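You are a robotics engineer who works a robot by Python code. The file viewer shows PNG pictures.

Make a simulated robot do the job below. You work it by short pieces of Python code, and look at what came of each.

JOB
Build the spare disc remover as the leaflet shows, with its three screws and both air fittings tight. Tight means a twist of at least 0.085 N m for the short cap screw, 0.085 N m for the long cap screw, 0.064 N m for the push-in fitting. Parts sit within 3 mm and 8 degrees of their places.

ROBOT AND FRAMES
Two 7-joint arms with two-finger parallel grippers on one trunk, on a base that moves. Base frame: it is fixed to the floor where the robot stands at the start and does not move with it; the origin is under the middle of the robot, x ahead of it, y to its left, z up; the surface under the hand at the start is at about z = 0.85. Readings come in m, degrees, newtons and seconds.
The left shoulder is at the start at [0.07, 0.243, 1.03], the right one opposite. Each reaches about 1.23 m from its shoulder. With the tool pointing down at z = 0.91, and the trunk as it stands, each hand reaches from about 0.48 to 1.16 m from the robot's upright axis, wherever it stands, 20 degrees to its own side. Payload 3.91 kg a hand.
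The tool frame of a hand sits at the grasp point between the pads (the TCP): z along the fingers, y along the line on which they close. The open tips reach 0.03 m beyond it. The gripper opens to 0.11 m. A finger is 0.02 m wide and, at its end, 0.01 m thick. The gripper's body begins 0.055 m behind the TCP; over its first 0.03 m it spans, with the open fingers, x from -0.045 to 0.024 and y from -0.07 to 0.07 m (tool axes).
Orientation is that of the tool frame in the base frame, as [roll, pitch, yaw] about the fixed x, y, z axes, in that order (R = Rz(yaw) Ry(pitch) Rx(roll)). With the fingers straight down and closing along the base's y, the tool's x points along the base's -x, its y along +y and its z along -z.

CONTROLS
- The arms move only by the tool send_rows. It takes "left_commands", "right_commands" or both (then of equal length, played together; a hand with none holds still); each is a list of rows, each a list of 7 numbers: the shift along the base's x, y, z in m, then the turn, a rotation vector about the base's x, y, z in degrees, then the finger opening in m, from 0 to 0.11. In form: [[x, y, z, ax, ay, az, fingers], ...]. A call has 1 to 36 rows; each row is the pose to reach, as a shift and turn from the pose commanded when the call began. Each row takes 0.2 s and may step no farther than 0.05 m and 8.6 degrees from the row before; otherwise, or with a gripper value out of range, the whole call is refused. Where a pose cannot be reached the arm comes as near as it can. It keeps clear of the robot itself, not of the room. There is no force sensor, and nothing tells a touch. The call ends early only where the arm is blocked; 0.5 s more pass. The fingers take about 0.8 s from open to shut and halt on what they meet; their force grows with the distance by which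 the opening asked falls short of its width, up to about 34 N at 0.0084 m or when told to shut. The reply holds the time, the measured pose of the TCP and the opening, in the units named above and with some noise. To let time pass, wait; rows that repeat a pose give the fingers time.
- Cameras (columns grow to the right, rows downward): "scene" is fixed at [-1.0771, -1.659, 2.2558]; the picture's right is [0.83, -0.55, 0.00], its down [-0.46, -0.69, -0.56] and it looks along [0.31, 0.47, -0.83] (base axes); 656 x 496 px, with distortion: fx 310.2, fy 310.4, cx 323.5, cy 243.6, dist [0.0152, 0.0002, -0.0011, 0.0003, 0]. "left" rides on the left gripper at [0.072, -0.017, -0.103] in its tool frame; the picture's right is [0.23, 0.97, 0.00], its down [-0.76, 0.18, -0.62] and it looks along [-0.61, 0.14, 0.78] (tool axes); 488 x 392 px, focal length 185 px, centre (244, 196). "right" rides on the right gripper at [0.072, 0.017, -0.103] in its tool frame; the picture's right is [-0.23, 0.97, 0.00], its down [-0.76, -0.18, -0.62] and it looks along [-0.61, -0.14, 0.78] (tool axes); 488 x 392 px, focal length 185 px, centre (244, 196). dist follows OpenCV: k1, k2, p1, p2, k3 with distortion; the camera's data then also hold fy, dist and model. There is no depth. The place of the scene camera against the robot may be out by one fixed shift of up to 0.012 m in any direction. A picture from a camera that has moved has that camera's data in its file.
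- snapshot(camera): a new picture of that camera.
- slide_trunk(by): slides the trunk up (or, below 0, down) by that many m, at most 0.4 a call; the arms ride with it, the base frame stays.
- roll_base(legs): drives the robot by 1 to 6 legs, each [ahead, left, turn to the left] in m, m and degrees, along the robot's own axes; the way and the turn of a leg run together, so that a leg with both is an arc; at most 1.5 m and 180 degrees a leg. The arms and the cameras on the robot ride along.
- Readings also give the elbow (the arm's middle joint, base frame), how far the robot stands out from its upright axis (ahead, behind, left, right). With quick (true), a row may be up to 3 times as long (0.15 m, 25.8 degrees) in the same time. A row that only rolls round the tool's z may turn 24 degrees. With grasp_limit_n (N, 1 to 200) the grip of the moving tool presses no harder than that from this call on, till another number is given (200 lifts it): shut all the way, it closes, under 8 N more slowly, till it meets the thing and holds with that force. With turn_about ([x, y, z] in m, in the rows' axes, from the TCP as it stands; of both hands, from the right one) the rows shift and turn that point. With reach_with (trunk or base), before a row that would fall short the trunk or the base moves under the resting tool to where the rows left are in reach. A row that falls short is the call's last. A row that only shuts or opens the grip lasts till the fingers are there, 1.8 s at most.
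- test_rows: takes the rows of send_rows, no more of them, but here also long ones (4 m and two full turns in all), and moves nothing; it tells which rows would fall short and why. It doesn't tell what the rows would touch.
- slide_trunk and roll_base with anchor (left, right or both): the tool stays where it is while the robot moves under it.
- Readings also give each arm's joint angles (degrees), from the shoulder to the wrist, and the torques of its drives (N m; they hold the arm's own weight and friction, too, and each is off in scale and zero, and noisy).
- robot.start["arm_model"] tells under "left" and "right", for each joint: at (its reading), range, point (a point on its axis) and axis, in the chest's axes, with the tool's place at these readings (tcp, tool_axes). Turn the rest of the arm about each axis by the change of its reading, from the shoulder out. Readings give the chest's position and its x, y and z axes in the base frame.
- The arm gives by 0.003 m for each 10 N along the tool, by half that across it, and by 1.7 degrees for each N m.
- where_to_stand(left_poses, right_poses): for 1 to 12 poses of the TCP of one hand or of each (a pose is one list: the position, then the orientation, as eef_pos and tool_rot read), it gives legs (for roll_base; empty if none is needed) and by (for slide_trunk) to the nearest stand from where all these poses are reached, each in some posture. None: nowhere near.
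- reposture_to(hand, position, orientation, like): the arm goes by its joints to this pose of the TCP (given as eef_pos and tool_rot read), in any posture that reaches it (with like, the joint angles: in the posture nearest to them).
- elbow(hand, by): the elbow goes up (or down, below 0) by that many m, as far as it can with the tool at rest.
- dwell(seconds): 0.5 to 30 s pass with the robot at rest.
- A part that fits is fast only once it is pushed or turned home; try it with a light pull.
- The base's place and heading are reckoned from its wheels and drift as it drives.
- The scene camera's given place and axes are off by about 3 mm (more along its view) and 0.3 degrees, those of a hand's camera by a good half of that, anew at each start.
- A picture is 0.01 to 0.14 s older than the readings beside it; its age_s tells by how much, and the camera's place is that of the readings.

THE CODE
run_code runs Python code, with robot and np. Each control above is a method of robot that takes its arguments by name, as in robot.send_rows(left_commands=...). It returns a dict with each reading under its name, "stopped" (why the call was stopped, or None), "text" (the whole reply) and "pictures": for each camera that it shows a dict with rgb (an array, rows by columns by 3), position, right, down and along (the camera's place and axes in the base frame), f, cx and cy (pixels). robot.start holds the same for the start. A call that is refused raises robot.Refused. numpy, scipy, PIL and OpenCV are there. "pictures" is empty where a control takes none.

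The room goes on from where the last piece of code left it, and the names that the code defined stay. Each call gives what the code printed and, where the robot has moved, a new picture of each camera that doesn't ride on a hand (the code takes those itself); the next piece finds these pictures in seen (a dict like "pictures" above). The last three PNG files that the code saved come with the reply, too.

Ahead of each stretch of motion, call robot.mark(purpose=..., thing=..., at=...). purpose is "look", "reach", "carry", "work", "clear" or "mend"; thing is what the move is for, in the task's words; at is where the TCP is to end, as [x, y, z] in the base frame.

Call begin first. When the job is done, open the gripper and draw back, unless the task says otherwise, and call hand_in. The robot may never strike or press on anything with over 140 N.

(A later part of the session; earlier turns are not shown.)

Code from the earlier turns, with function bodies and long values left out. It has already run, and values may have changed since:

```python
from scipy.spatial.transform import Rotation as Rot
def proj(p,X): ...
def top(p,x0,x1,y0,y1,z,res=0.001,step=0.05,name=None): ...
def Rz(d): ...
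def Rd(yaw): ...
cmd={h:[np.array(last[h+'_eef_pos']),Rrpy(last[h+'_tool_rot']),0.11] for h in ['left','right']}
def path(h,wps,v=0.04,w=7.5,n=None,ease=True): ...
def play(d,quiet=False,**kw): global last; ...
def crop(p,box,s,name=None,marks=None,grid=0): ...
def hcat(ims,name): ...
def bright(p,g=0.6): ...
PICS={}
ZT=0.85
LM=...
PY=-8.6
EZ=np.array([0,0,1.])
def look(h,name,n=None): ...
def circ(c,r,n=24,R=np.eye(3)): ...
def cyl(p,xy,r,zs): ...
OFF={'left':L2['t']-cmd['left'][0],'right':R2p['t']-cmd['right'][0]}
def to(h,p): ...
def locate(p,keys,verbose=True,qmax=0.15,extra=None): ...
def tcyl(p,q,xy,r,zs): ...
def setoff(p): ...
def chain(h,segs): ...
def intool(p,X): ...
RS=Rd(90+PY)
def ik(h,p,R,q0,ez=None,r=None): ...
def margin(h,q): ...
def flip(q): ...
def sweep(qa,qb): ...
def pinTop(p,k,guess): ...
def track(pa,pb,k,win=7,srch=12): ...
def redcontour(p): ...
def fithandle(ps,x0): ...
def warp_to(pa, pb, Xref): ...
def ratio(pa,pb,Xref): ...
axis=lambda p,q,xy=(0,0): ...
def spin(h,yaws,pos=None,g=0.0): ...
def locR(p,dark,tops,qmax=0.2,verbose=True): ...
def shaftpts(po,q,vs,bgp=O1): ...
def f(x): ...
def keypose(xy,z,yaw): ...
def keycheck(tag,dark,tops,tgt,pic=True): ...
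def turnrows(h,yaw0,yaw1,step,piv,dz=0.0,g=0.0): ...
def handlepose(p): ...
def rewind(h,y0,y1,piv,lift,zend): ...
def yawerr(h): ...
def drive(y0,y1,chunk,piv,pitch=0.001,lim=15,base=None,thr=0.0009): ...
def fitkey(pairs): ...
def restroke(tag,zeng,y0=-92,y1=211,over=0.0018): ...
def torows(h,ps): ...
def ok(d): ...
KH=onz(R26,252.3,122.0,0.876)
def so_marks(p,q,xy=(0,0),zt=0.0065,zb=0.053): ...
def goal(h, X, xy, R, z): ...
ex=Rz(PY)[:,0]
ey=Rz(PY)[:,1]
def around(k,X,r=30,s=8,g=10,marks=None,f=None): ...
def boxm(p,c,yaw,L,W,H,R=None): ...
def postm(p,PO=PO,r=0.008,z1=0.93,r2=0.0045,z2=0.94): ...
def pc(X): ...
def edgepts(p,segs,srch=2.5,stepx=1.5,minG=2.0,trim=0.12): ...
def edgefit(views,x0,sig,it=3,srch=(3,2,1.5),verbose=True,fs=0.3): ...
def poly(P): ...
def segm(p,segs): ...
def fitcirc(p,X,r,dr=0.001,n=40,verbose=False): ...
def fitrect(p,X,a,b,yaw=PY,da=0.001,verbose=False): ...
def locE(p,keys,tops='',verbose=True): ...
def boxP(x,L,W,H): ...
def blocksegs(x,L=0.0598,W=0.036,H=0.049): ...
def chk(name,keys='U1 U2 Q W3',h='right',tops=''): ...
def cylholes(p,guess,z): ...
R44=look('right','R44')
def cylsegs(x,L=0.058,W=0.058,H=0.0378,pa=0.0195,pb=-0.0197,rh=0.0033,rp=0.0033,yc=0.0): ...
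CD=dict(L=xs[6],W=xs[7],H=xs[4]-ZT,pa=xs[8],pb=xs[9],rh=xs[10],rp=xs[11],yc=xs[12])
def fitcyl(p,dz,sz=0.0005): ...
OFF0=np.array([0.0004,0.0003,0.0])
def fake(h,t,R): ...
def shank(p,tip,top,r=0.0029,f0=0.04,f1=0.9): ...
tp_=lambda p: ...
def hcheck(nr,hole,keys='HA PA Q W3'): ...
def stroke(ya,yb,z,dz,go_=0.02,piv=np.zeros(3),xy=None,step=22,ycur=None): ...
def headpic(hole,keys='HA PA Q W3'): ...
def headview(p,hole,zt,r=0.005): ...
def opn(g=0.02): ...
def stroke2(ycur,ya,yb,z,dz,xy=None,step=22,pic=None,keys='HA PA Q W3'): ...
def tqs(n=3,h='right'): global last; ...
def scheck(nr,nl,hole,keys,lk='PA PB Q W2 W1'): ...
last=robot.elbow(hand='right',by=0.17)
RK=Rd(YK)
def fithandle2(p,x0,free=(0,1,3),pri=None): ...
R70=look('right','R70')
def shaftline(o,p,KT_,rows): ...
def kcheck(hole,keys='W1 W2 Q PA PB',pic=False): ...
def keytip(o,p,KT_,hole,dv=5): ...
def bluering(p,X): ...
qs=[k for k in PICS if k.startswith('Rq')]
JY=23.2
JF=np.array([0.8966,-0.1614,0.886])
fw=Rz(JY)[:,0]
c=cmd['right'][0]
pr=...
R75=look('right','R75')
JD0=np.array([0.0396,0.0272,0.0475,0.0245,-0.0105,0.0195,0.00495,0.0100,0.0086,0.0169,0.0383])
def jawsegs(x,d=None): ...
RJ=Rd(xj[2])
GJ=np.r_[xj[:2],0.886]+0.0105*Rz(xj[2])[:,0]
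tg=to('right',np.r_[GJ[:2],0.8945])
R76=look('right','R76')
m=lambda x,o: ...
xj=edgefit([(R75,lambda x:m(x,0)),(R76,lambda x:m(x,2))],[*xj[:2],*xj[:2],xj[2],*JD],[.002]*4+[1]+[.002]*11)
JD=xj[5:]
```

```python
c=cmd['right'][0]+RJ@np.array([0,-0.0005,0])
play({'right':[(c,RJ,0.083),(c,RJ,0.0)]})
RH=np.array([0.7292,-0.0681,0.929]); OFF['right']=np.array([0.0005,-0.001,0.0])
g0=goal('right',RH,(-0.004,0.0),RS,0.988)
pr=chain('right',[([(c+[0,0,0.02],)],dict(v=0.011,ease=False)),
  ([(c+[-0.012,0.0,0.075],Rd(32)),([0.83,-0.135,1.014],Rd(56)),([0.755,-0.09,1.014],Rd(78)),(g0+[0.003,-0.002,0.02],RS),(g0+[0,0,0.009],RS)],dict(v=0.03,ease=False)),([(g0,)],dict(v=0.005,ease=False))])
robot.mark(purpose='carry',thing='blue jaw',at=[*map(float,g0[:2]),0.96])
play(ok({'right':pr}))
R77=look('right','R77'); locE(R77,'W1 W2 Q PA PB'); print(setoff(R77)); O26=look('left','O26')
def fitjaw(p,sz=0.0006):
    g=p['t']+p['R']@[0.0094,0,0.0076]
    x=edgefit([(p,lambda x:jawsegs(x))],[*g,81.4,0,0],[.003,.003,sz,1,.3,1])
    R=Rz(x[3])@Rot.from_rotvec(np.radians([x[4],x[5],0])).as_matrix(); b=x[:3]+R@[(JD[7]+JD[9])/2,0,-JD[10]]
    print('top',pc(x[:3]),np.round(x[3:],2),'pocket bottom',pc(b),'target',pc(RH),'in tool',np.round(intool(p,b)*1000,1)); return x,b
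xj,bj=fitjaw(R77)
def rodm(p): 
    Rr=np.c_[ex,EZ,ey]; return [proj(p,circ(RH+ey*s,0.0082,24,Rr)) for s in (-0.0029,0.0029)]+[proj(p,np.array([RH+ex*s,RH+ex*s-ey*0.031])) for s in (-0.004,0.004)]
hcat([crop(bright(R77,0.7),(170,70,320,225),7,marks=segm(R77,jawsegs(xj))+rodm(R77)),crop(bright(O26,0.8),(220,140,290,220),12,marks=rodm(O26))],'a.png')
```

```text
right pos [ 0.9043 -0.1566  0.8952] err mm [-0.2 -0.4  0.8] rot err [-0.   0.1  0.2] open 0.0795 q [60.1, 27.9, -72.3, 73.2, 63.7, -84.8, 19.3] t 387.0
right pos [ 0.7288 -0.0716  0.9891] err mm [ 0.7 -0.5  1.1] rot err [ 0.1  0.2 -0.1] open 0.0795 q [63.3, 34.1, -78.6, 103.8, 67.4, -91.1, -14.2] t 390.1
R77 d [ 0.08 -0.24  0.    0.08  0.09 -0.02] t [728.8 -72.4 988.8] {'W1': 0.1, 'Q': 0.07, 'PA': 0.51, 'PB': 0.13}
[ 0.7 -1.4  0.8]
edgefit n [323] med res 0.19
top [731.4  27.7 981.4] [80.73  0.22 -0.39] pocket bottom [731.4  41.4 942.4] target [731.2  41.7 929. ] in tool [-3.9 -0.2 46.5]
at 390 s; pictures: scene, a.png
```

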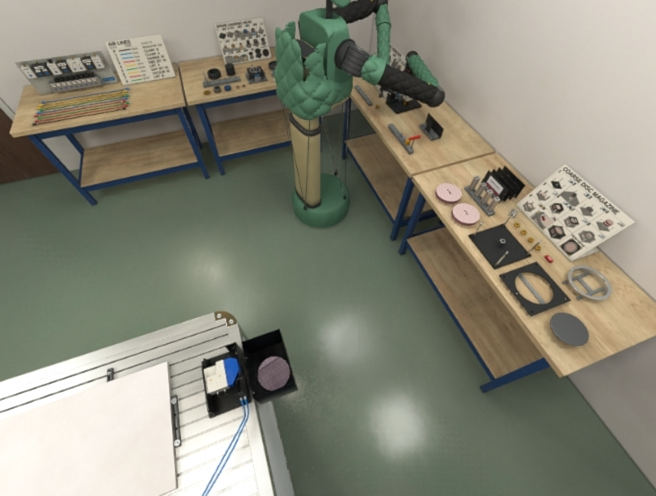

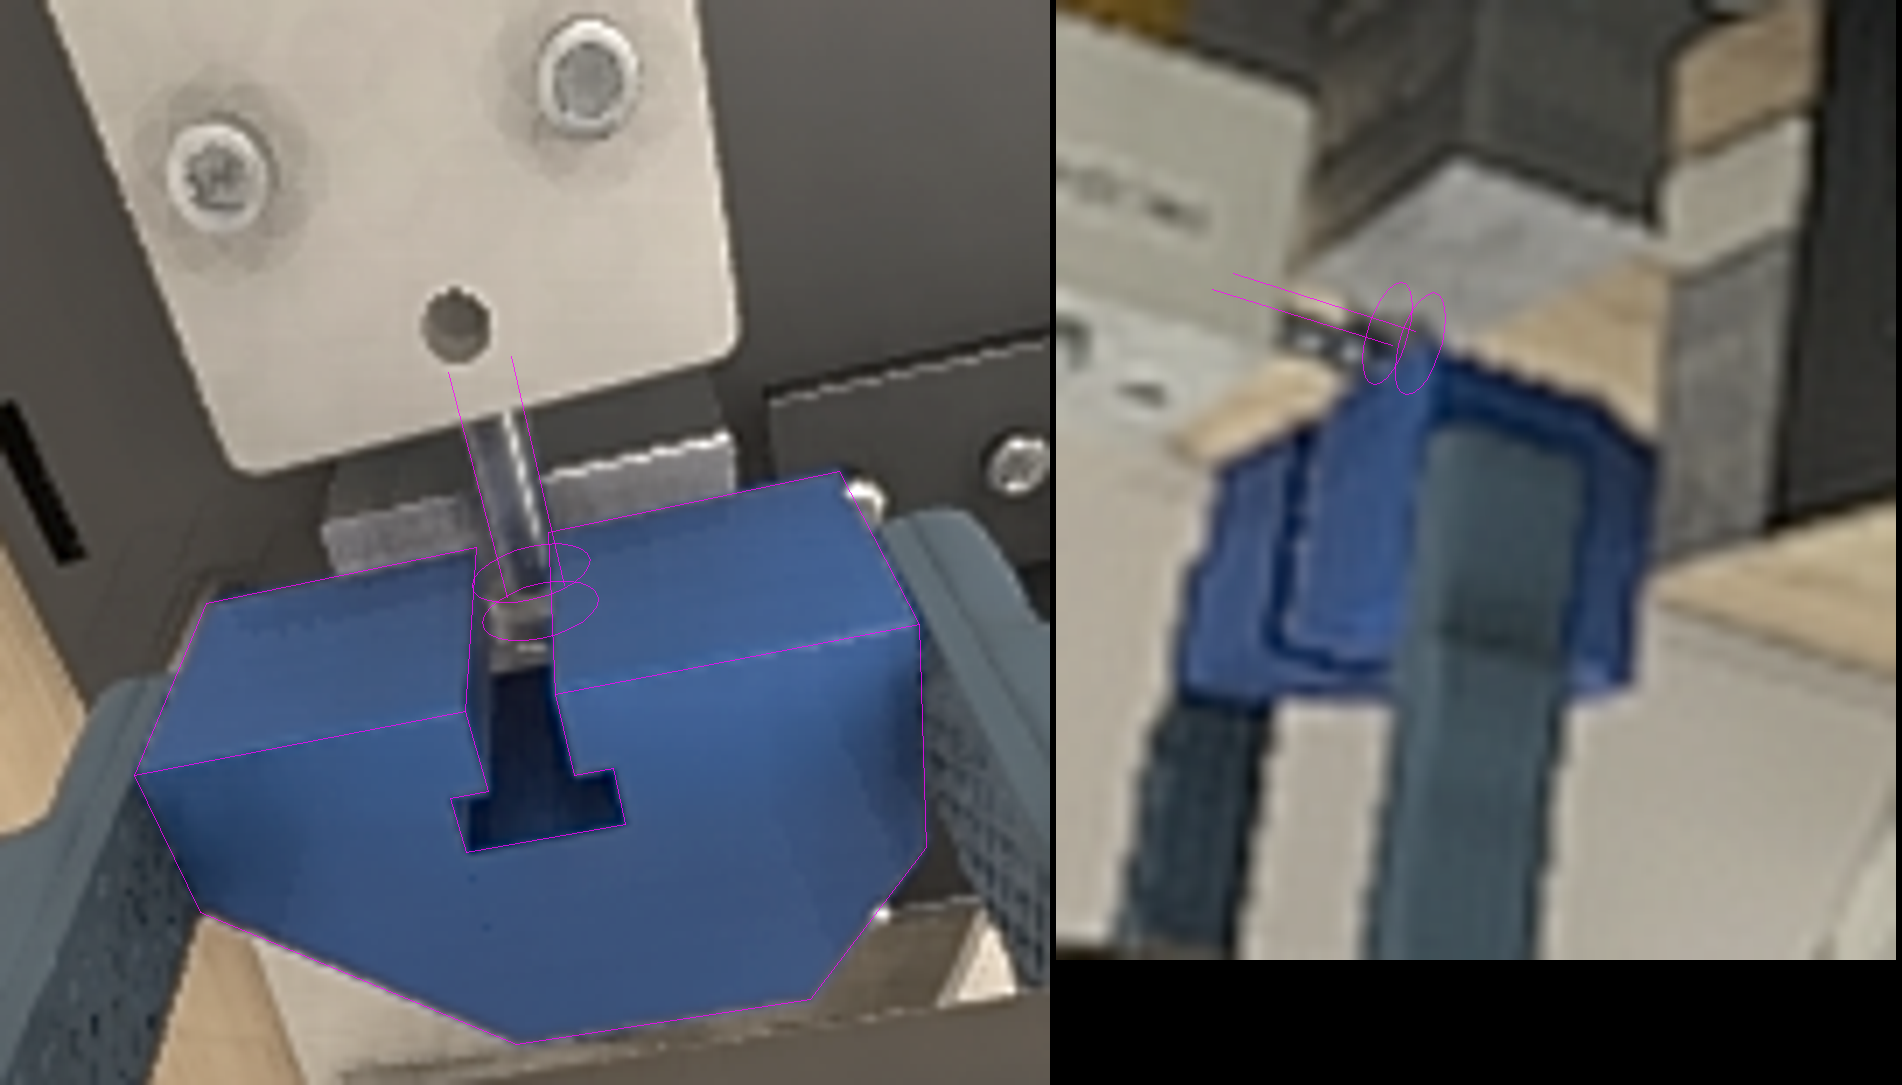

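```python
RH=np.r_[Rz(PY)[:2,:2]@[0.7312,0.0420],0.932]
hcat([around(k,RH,16,12,0,marks=rodm(PICS[k]),f=bright) for k in ['Rh2','Rh8','R53','O24','R77']],'a.png')
hcat([around(k,RH,16,12,0,f=bright) for k in ['Rh2','Rh8','R53','O24','R77']],'b.png')
```

```text
at 390 s; pictures: a.png, b.png
```

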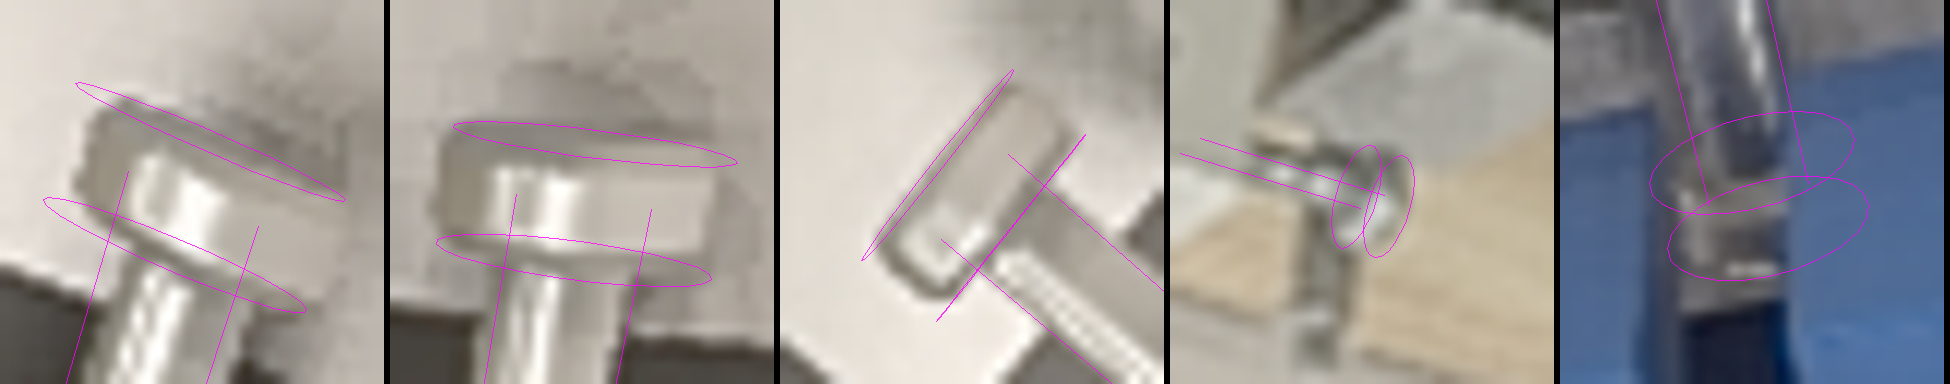

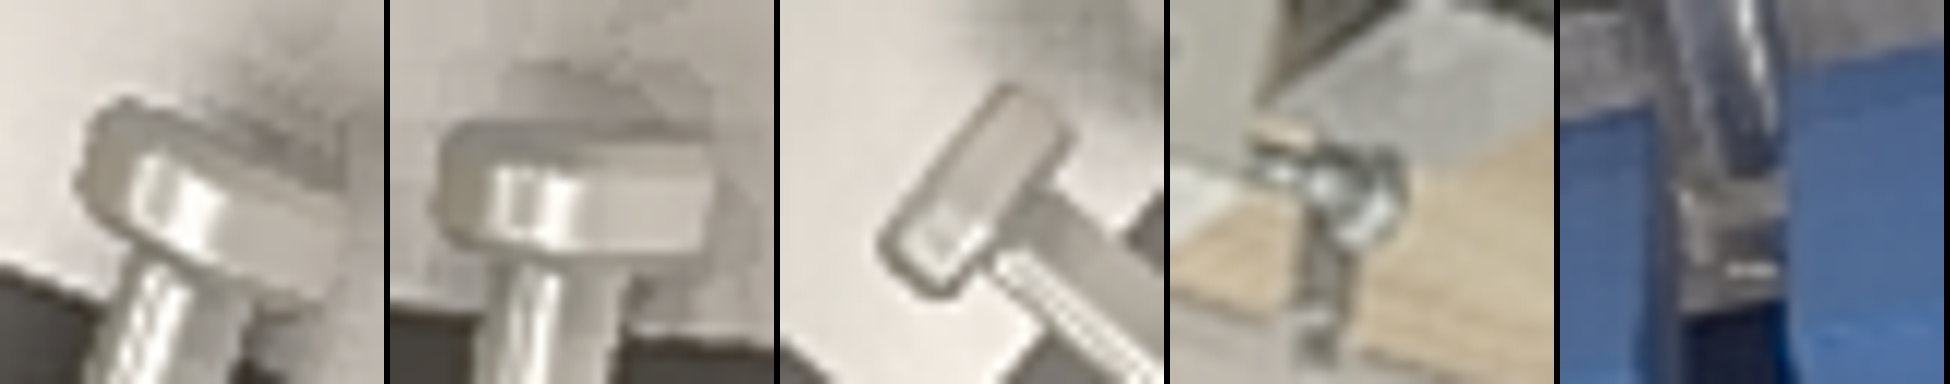

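```python
c=cmd['right'][0]+ey*0.0005-ex*0.0001; RB=Rd(82.0)
play({'right':[(c+[0,0,-z],RB,0) for z in (0.0012,0.0035,0.006,0.008)]})
R78=chk('R78','W1 W2 Q PA PB'); xj,bj=fitjaw(R78)
```

```text
right pos [ 0.7274 -0.0716  0.9811] err mm [-0.7 -1.1  1.1] rot err [ 0.   0.1 -0.2] open 0.0795 q [62.8, 34.0, -78.8, 103.5, 66.9, -90.6, -14.9] t 391.2
R78 d [ 0.49 -0.    0.08  0.13  0.09 -0.04] t [728.2 -71.9 980.3] {'W1': 0.15, 'Q': 0.06, 'PA': 0.49, 'PB': 0.15}
t [730.8  37.8 980.3] give [-0.5 -0.1 -0.6] [47.08, 3.96, 14.94, 10.17, 0.44, 0.08, 0.49]
edgefit n [332] med res 0.19
top [730.9  27.9 972.8] [81.53  0.45 -0.77] pocket bottom [730.6  41.9 933.9] target [731.2  42.  932. ] in tool [-3.9 -0.  46.4]
at 391 s; pictures: scene
```

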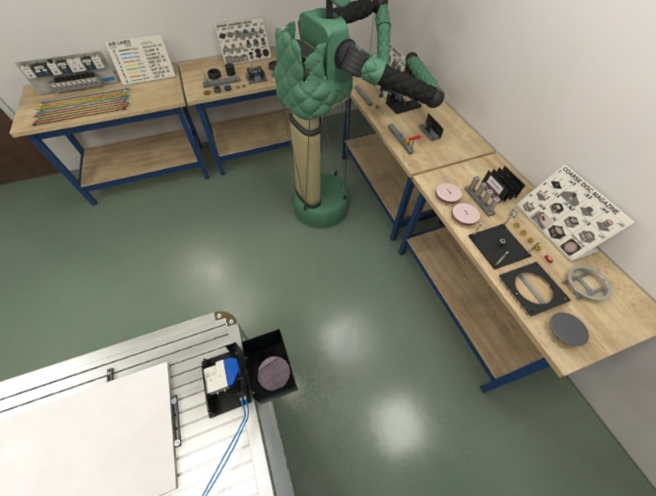

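```python
c=cmd['right'][0]+ex*0.0003+ey*0.0002
play({'right':[(c+[0,0,-z],RB,0) for z in (0.003,0.007)]},quiet=True); print(last['right_eef_pos'][2]-cmd['right'][0][2],last['right_joint torques'][0])
assert last['right_joint torques'][0]>43
play({'right':[(c+[0,0,-z],RB,0) for z in (0.013,0.018,0.021,0.0235)]})
R79=chk('R79','W1 W2 Q PA PB'); xj,bj=fitjaw(R79); O27=look('left','O27')
hcat([crop(bright(R79,0.7),(170,70,320,225),7),crop(bright(O27,0.8),(220,130,290,210),12)],'a.png')
```

```text
0.0006000000000000449 48.93
right pos [ 0.7266 -0.0712  0.9585] err mm [-1.8 -0.8  2. ] rot err [ 0.1  0.1 -0.1] open 0.0795 q [61.7, 33.7, -79.4, 102.4, 65.6, -89.3, -15.3] t 392.9
R79 d [ 0.93 -0.05  0.2   0.08  0.08 -0.09] t [728.2 -71.4 959.2] {'W1': 0.07, 'Q': 0.04, 'PA': 0.67, 'PB': 0.14}
t [730.7  38.3 959.2] give [-0.9  0.2  1.8] [43.12, 3.09, 13.37, 7.57, 0.64, 0.36, 0.46]
edgefit n [317] med res 0.19
top [730.7  28.2 951.9] [81.57  0.29 -0.91] pocket bottom [730.5  42.2 913. ] target [731.2  42.  932. ] in tool [-3.8  0.  46.2]
at 393 s; pictures: scene, a.png
```

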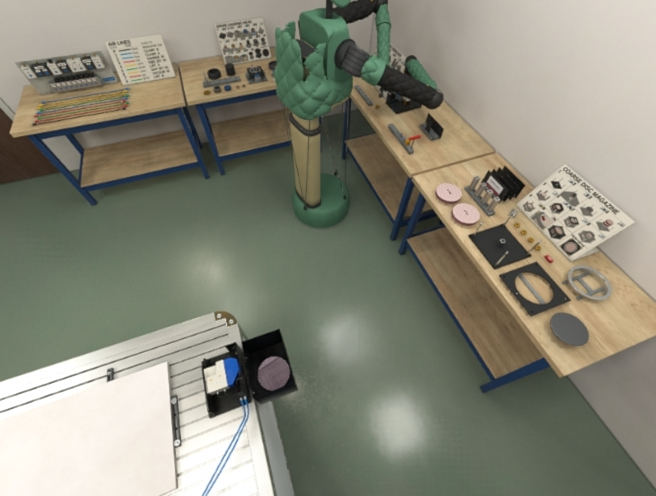

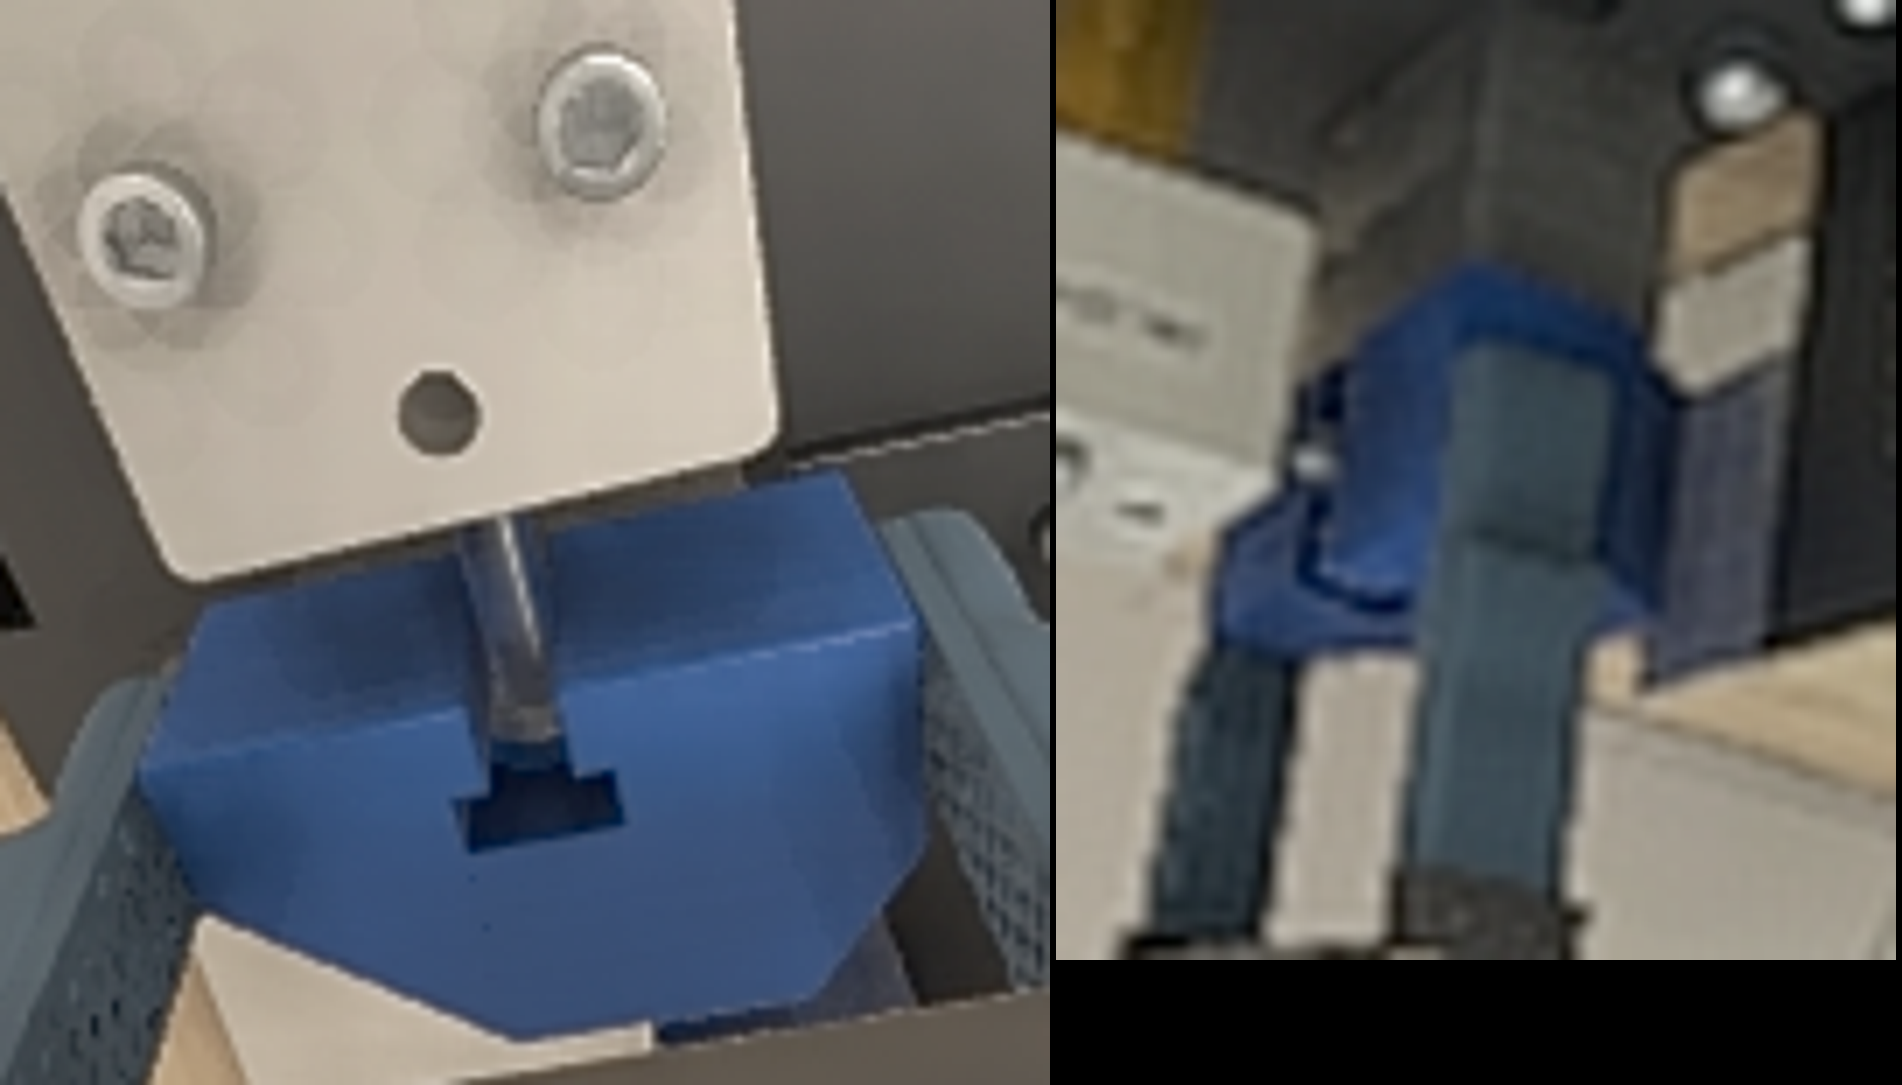

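```python
c=cmd['right'][0]
robot.mark(purpose='work',thing='blue jaw',at=[*map(float,c[:2]),0.959])
play({'right':[(c+ex*0.0004+[0,0,-0.003],RB,0)]})
R80=chk('R80','W1 W2 Q PA PB'); xj,bj=fitjaw(R80)
def fitm(p,X,rb=0.0075,z0=0.876,z1=0.892,rr=0.006,z2=0.895): return cyl(p,X,rb,[z0,z1])+cyl(p,X,rr,[z2])
ks=['R47','R69','R13','R14','R61']
hcat([around(k,LM['F2'] if k=='R69' else LM['F1'],16,12,0,marks=fitm(PICS[k],LM['F2'] if k=='R69' else LM['F1'])) for k in ks],'a.png')
hcat([around(k,LM['F2'] if k=='R69' else LM['F1'],16,12,0) for k in ks],'b.png')
hcat([crop(PICS['LB'],(150,90,200,140),14).rotate(180),crop(PICS['LA'],(118,35,168,85),14).rotate(180)],'c.png')
```

```text
right pos [ 0.7264 -0.0711  0.9585] err mm [-2.4 -0.6  5. ] rot err [ 0.   0.1 -0.1] open 0.0795 q [61.7, 33.7, -79.4, 102.2, 65.6, -89.2, -15.5] t 393.4
R80 d [ 0.9  -0.09  0.24  0.11  0.02 -0.09] t [728.  -71.4 959.2] {'W1': 0.08, 'Q': 0.04, 'PA': 0.61, 'PB': 0.19}
t [730.5  38.3 959.2] give [-1.5  0.2  4.9] [39.75, 2.24, 10.2, 6.53, 0.69, 0.27, 0.41]
edgefit n [320] med res 0.20
top [730.5  28.1 952. ] [81.49  0.14 -0.9 ] pocket bottom [730.3  42.2 913.1] target [731.2  42.  932. ] in tool [-3.8  0.  46.1]
at 393 s; pictures: scene, a.png, b.png, c.png
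```

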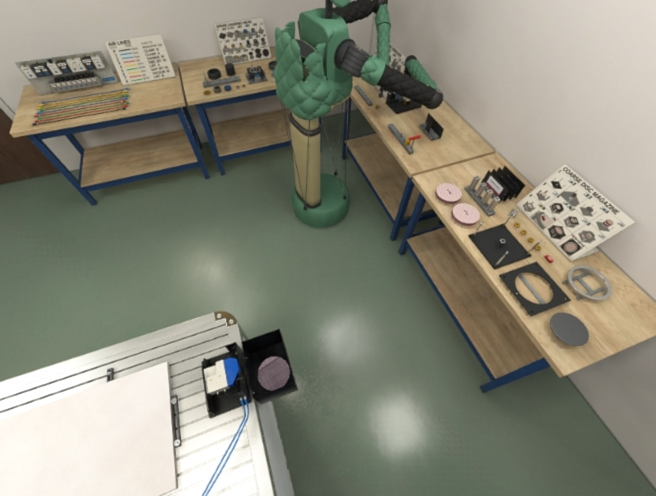

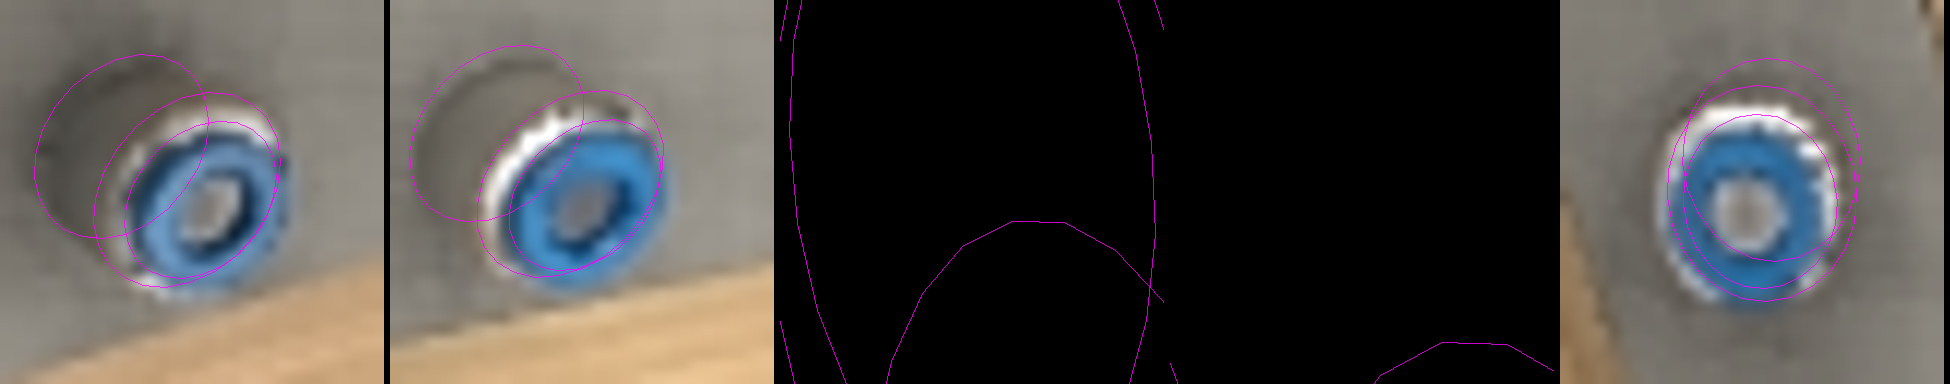

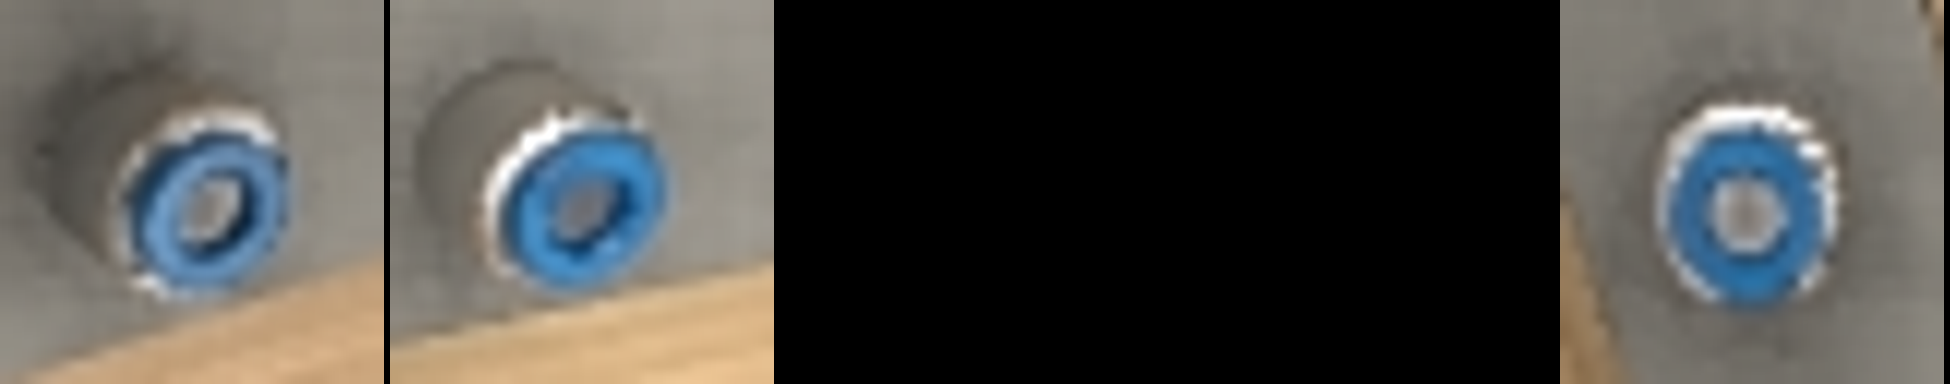

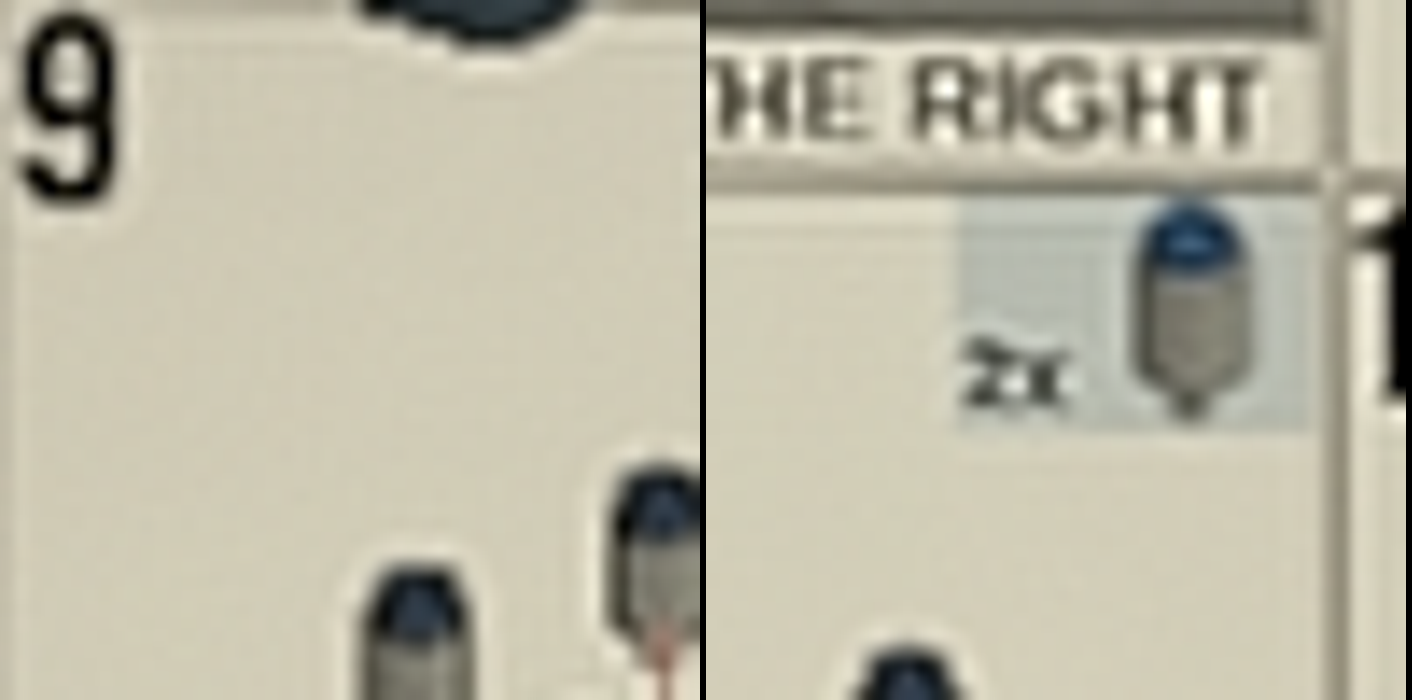

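```python
PORT={}
for k in ['PA','PB']:
    PORT[k]=[pc(fitcirc(q,LM[k],CD['rp'])[0]) for q in (R77,R78,R79,R80,R44,R70) if q not in () ] if False else None
for k in ['PA','PB']:
    print(k,pc(LM[k]),[pc(fitcirc(q,LM[k],CD['rp'])[0]).tolist() for q in (R77,R79,R80)])
c=cmd['right'][0]
robot.mark(purpose='clear',thing='blue jaw',at=[*map(float,c[:2]),1.0])
play({'right':[(c-ex*0.0003+[0,0,0.0045],RB,0),(c-ex*0.0003+[0,0,0.0045],RB,0.089)]},quiet=True)
c=cmd['right'][0]; tg=np.r_[LM['F2'][:2],0.936]-OFF0; RF=Rd(160)
pr=chain('right',[([(c+[0,0,0.034],)],dict(v=0.018,ease=False)),
 ([(c+[-0.008,-0.04,0.058],Rd(88),0.08),([0.66,-0.26,1.03],Rd(115),0.05),([0.47,-0.41,1.01],Rd(150),0.03),(tg+[0.008,0.004,0.03],RF,0.028),(tg,RF,0.028)],dict(v=0.042))])
robot.mark(purpose='reach',thing='push-in air fitting',at=[*map(float,LM['F2'][:2]),0.913])
play(ok({'right':pr})); print(last['right_elbow'])
R81=look('right','R81')
X=bluering(R81,LM['F2']); print(np.round(X*1000,1),np.round(intool(R81,X)*1000,1))
hcat([crop(bright(R81,0.8),(0,0,488,300),2),around('R81',X,20,16,0,marks=fitm(R81,X))],'a.png')
```

```text
PA [731.4   1.1 947.4] [[731.0, 1.2, 947.4], [731.0, 1.2, 947.4], [731.0, 1.1, 947.4]]
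PB [731.5 -38.2 947.4] [[731.6, -38.2, 947.4], [731.6, -38.2, 947.4], [731.6, -38.1, 947.4]]
right pos [ 0.3926 -0.4606  0.935 ] err mm [-1.2 -1.9 -1. ] rot err [ 0.1  0.1 -0. ] open 0.0288 q [48.9, 90.7, -88.7, 135.9, 58.9, -63.0, -107.1] t 398.8
[0.0967, -0.7841, 1.3717]
[ 393.8 -459.   895.3] [ 0.9 -2.4 39.6]
at 399 s; pictures: scene, a.png
```

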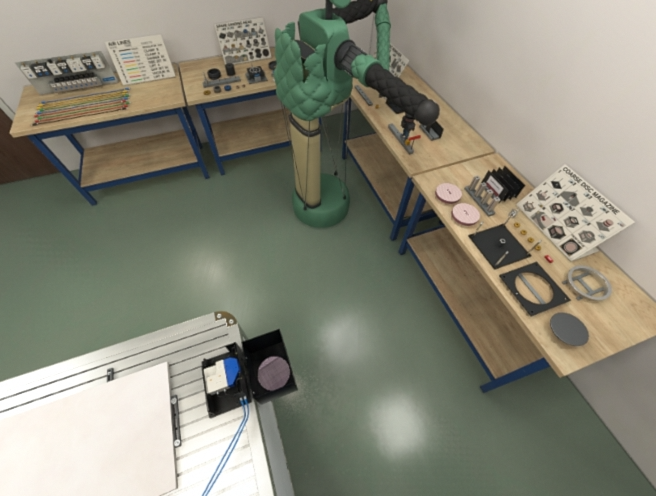

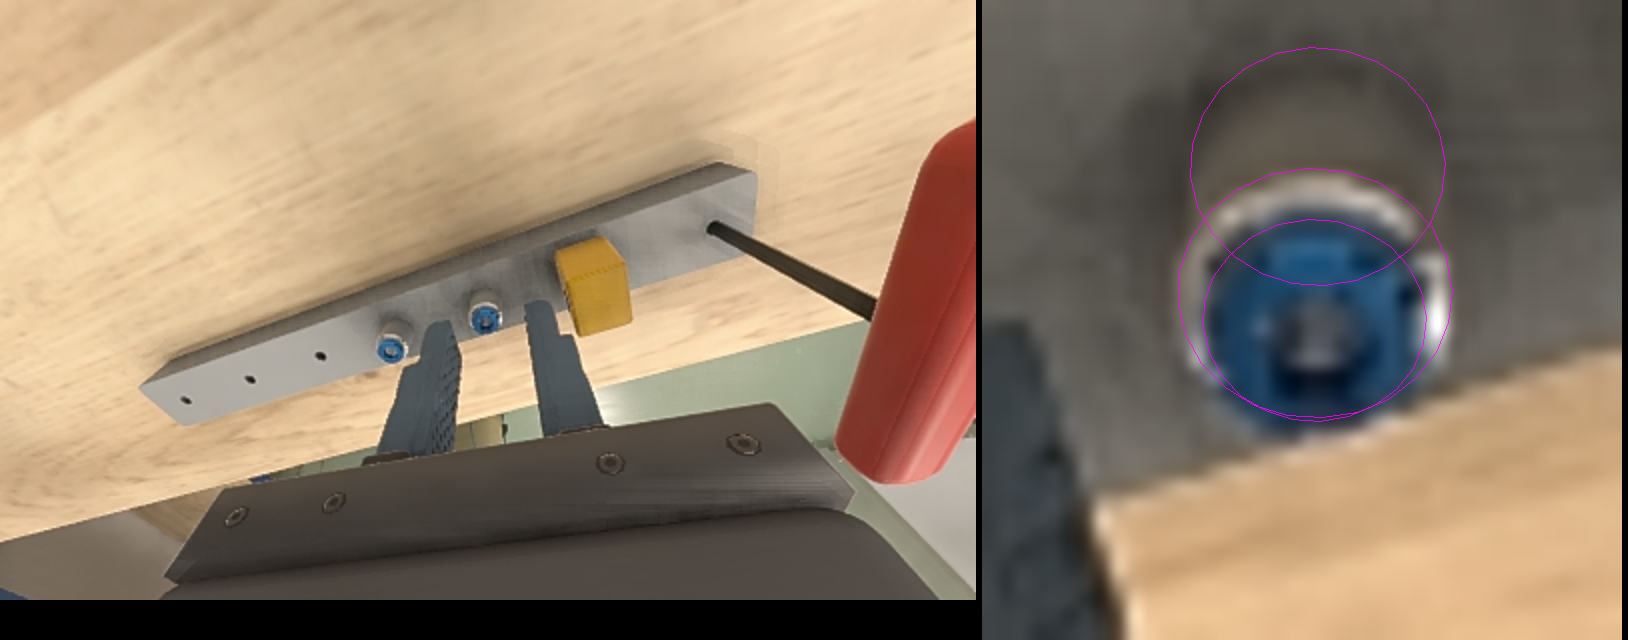

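```python
LM['PA']=np.r_[Rz(PY)[:2,:2]@[0.7310,0.0012],0.9474]; LM['PB']=np.r_[Rz(PY)[:2,:2]@[0.7316,-0.0382],0.9474]
c=cmd['right'][0]+RF@np.array([0.002,-0.0023,0.0219])
play({'right':[(c+[0,0,0.014],RF,0.026),(c+[0,0,0.004],RF,0.024),(c,RF,0.019),(c,RF,0.0)]})
R82=look('right','R82')
def tfit(p,xy=(-0.0014,-0.0001),zb=0.037): return tcyl(p,p,xy,0.0075,[zb,zb-0.0165])+tcyl(p,p,xy,0.0062,[zb-0.0205])
hcat([crop(R82,(220,140,270,195),14,marks=tfit(R82))],'b.png')
assert 0.013<last['right_opening']<0.016
YA=228; g0=np.r_[LM['PA'][:2],0.9474+0.037+0.0155]-np.array([0.0006,0.0,0])
pr=chain('right',[([(c+[0,0,0.016],)],dict(v=0.009,ease=False)),
 ([(c+[0.02,0.015,0.07],Rd(163)),([0.58,-0.32,1.025],Rd(188)),([0.705,-0.20,1.03],Rd(219)),(g0+[-0.002,-0.01,0.014],Rd(YA))],dict(v=0.036,w=7.5,ease=False)),([(g0,)],dict(v=0.008,ease=False))])
robot.mark(purpose='carry',thing='push-in air fitting',at=[*map(float,LM['PA'][:2]),0.988])
play(ok({'right':pr})); print(last['right_elbow'])
R83=look('right','R83'); O28=look('left','O28',36)
hcat([crop(bright(R83,0.8),(130,40,360,230),4,marks=[proj(R83,LM[k]) for k in ['W1','W2','W3','Q','PA','PB']]),crop(bright(O28,0.9),(200,150,260,210),14)],'a.png')
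```

```text
right pos [ 0.3954 -0.4579  0.9154] err mm [-1.1 -0.6  1.3] rot err [ 0.4  0.1 -0. ] open 0.0136 q [47.7, 88.8, -89.2, 134.2, 57.6, -62.1, -106.4] t 400.1
right pos [ 0.7218 -0.1089  1.0005] err mm [-0.6 -0.8  0.6] rot err [0.1 0.1 0.2] open 0.0136 q [69.6, 38.8, -85.6, 106.5, 71.8, -86.3, -160.5] t 404.7
[0.4907, -0.5523, 1.2433]
at 405 s; pictures: scene, b.png, a.png
```

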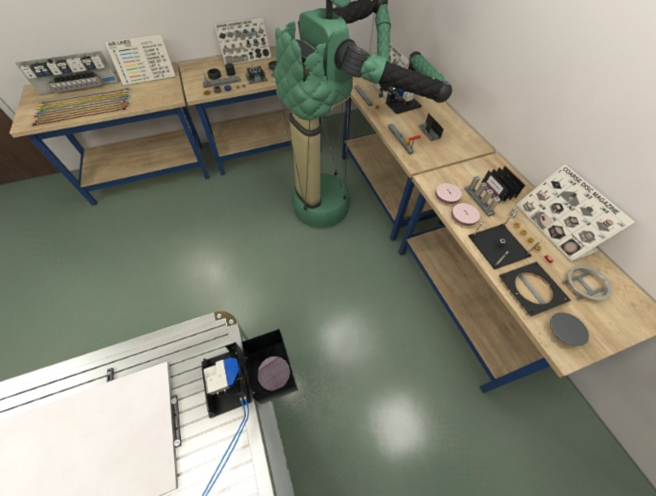

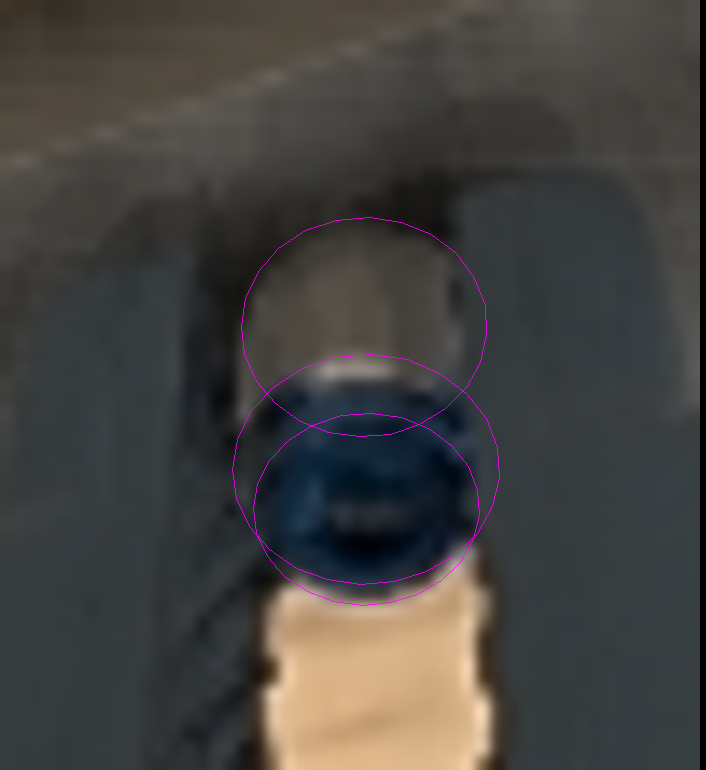

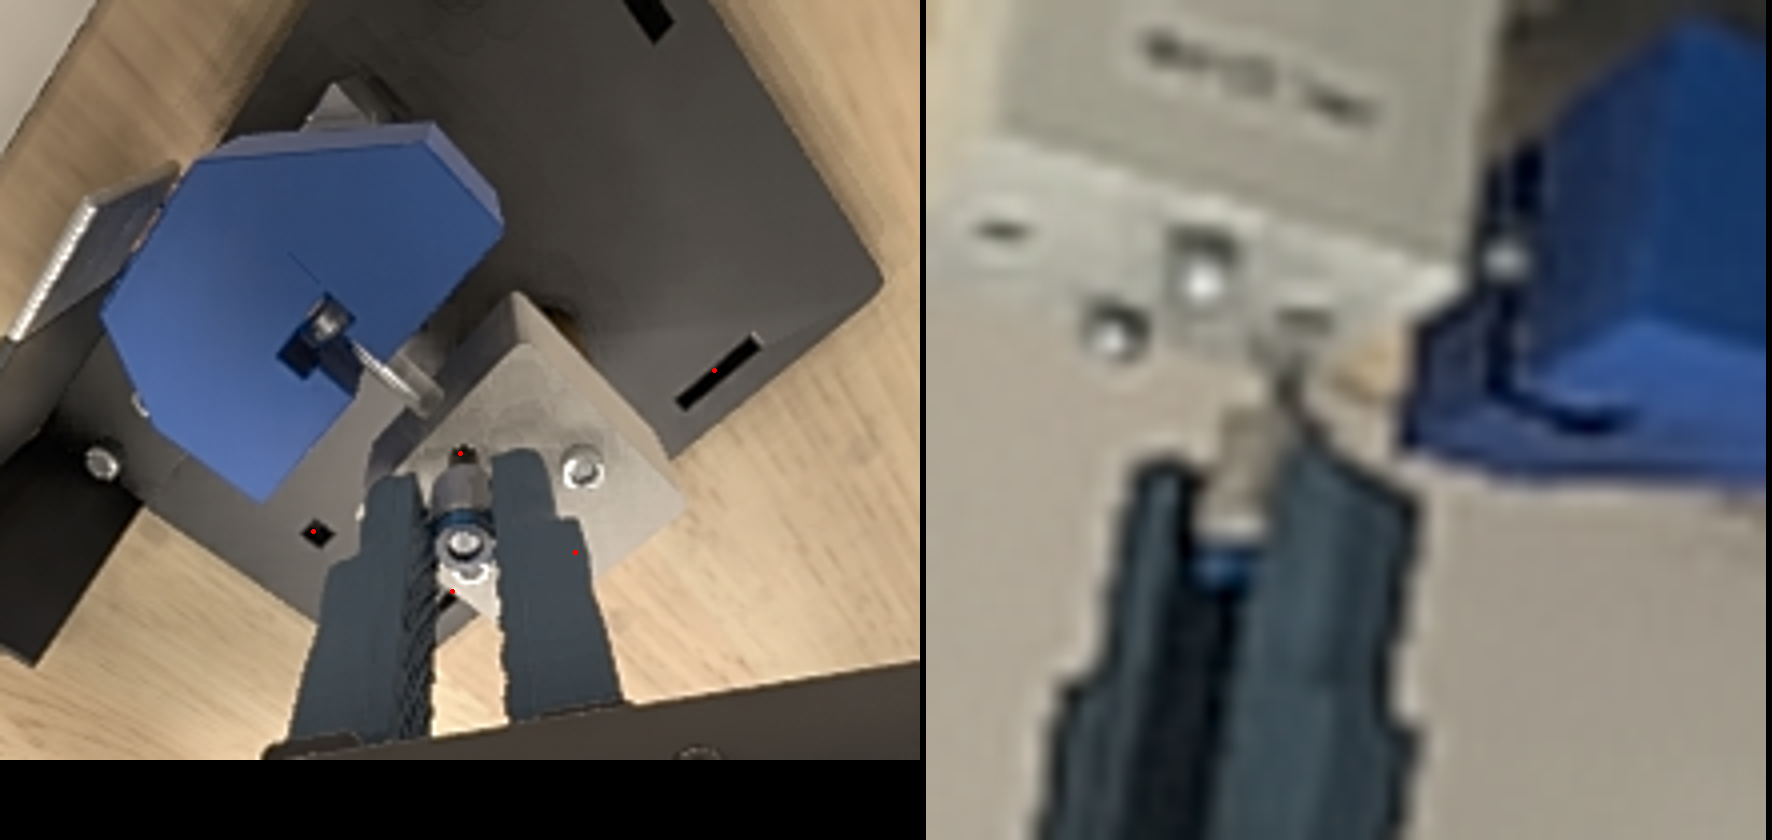

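```python
def cyltop(x=None):
    o=(LM['PA']+LM['PB'])/2; d=LM['PA']-LM['PB']; yw=np.degrees(np.arctan2(d[1],d[0]))-90; R=Rz(yw); o=o+R@[0,0.0002,0]; w=0.0291;l=0.025
    return [(o+R@[a0,b0,0],o+R@[a1,b1,0]) for a0,b0,a1,b1 in ((-l,w,l,w),(w,l,w,-l),(l,-w,-l,-w),(-w,-l,-w,l))]
locE(R83,'Q W1 W3'); print('off',np.round((R83['t']-cmd['right'][0])*1000,1)); locate(O28,'PB Q W2 W1'.split(),qmax=0.3)
fT=np.array([-0.0014,-0.0003]); ft=R83['t']+R83['R']@[*fT,0.049]; print(pc(ft),pc(LM['PA']))
def fover(p,q,hole,xy,zb=0.037,L=0.012): return tcyl(p,q,xy,0.0075,[zb,zb-0.0165])+tcyl(p,q,xy,0.0062,[zb-0.0205])+tcyl(p,q,xy,0.0025,[zb+L])+[proj(p,circ(LM[hole],0.0037))]
hcat([crop(bright(R83,0.8),(215,120,285,195),12,marks=fover(R83,R83,'PA',fT)+segm(R83,cyltop())),crop(bright(O28,0.9),(212,165,242,198),26,marks=fover(O28,R83,'PA',fT))],'a.png')
hcat([crop(bright(R83,0.8),(230,145,262,190),20),crop(bright(O28,0.9),(212,165,242,198),26)],'b.png')
```

```text
R83 d [ 0.61  1.98  0.94  0.02 -0.02  0.02] t [ 723.3 -107.  1000.8] {'Q': 0.02, 'W1': 0.06, 'W3': 0.07}
off [0.9 1.1 0.9]
O28 d [-0.08  0.1  -2.27  0.04  0.07 -0.05] t [ 530.7 -125.5 1018.7] {'PB': 0.3, 'Q': 0.33, 'W2': 0.15, 'W1': 0.06}
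[730.1   1.4 951.8] [731.    1.2 947.4]
at 405 s; pictures: a.png, b.png
```

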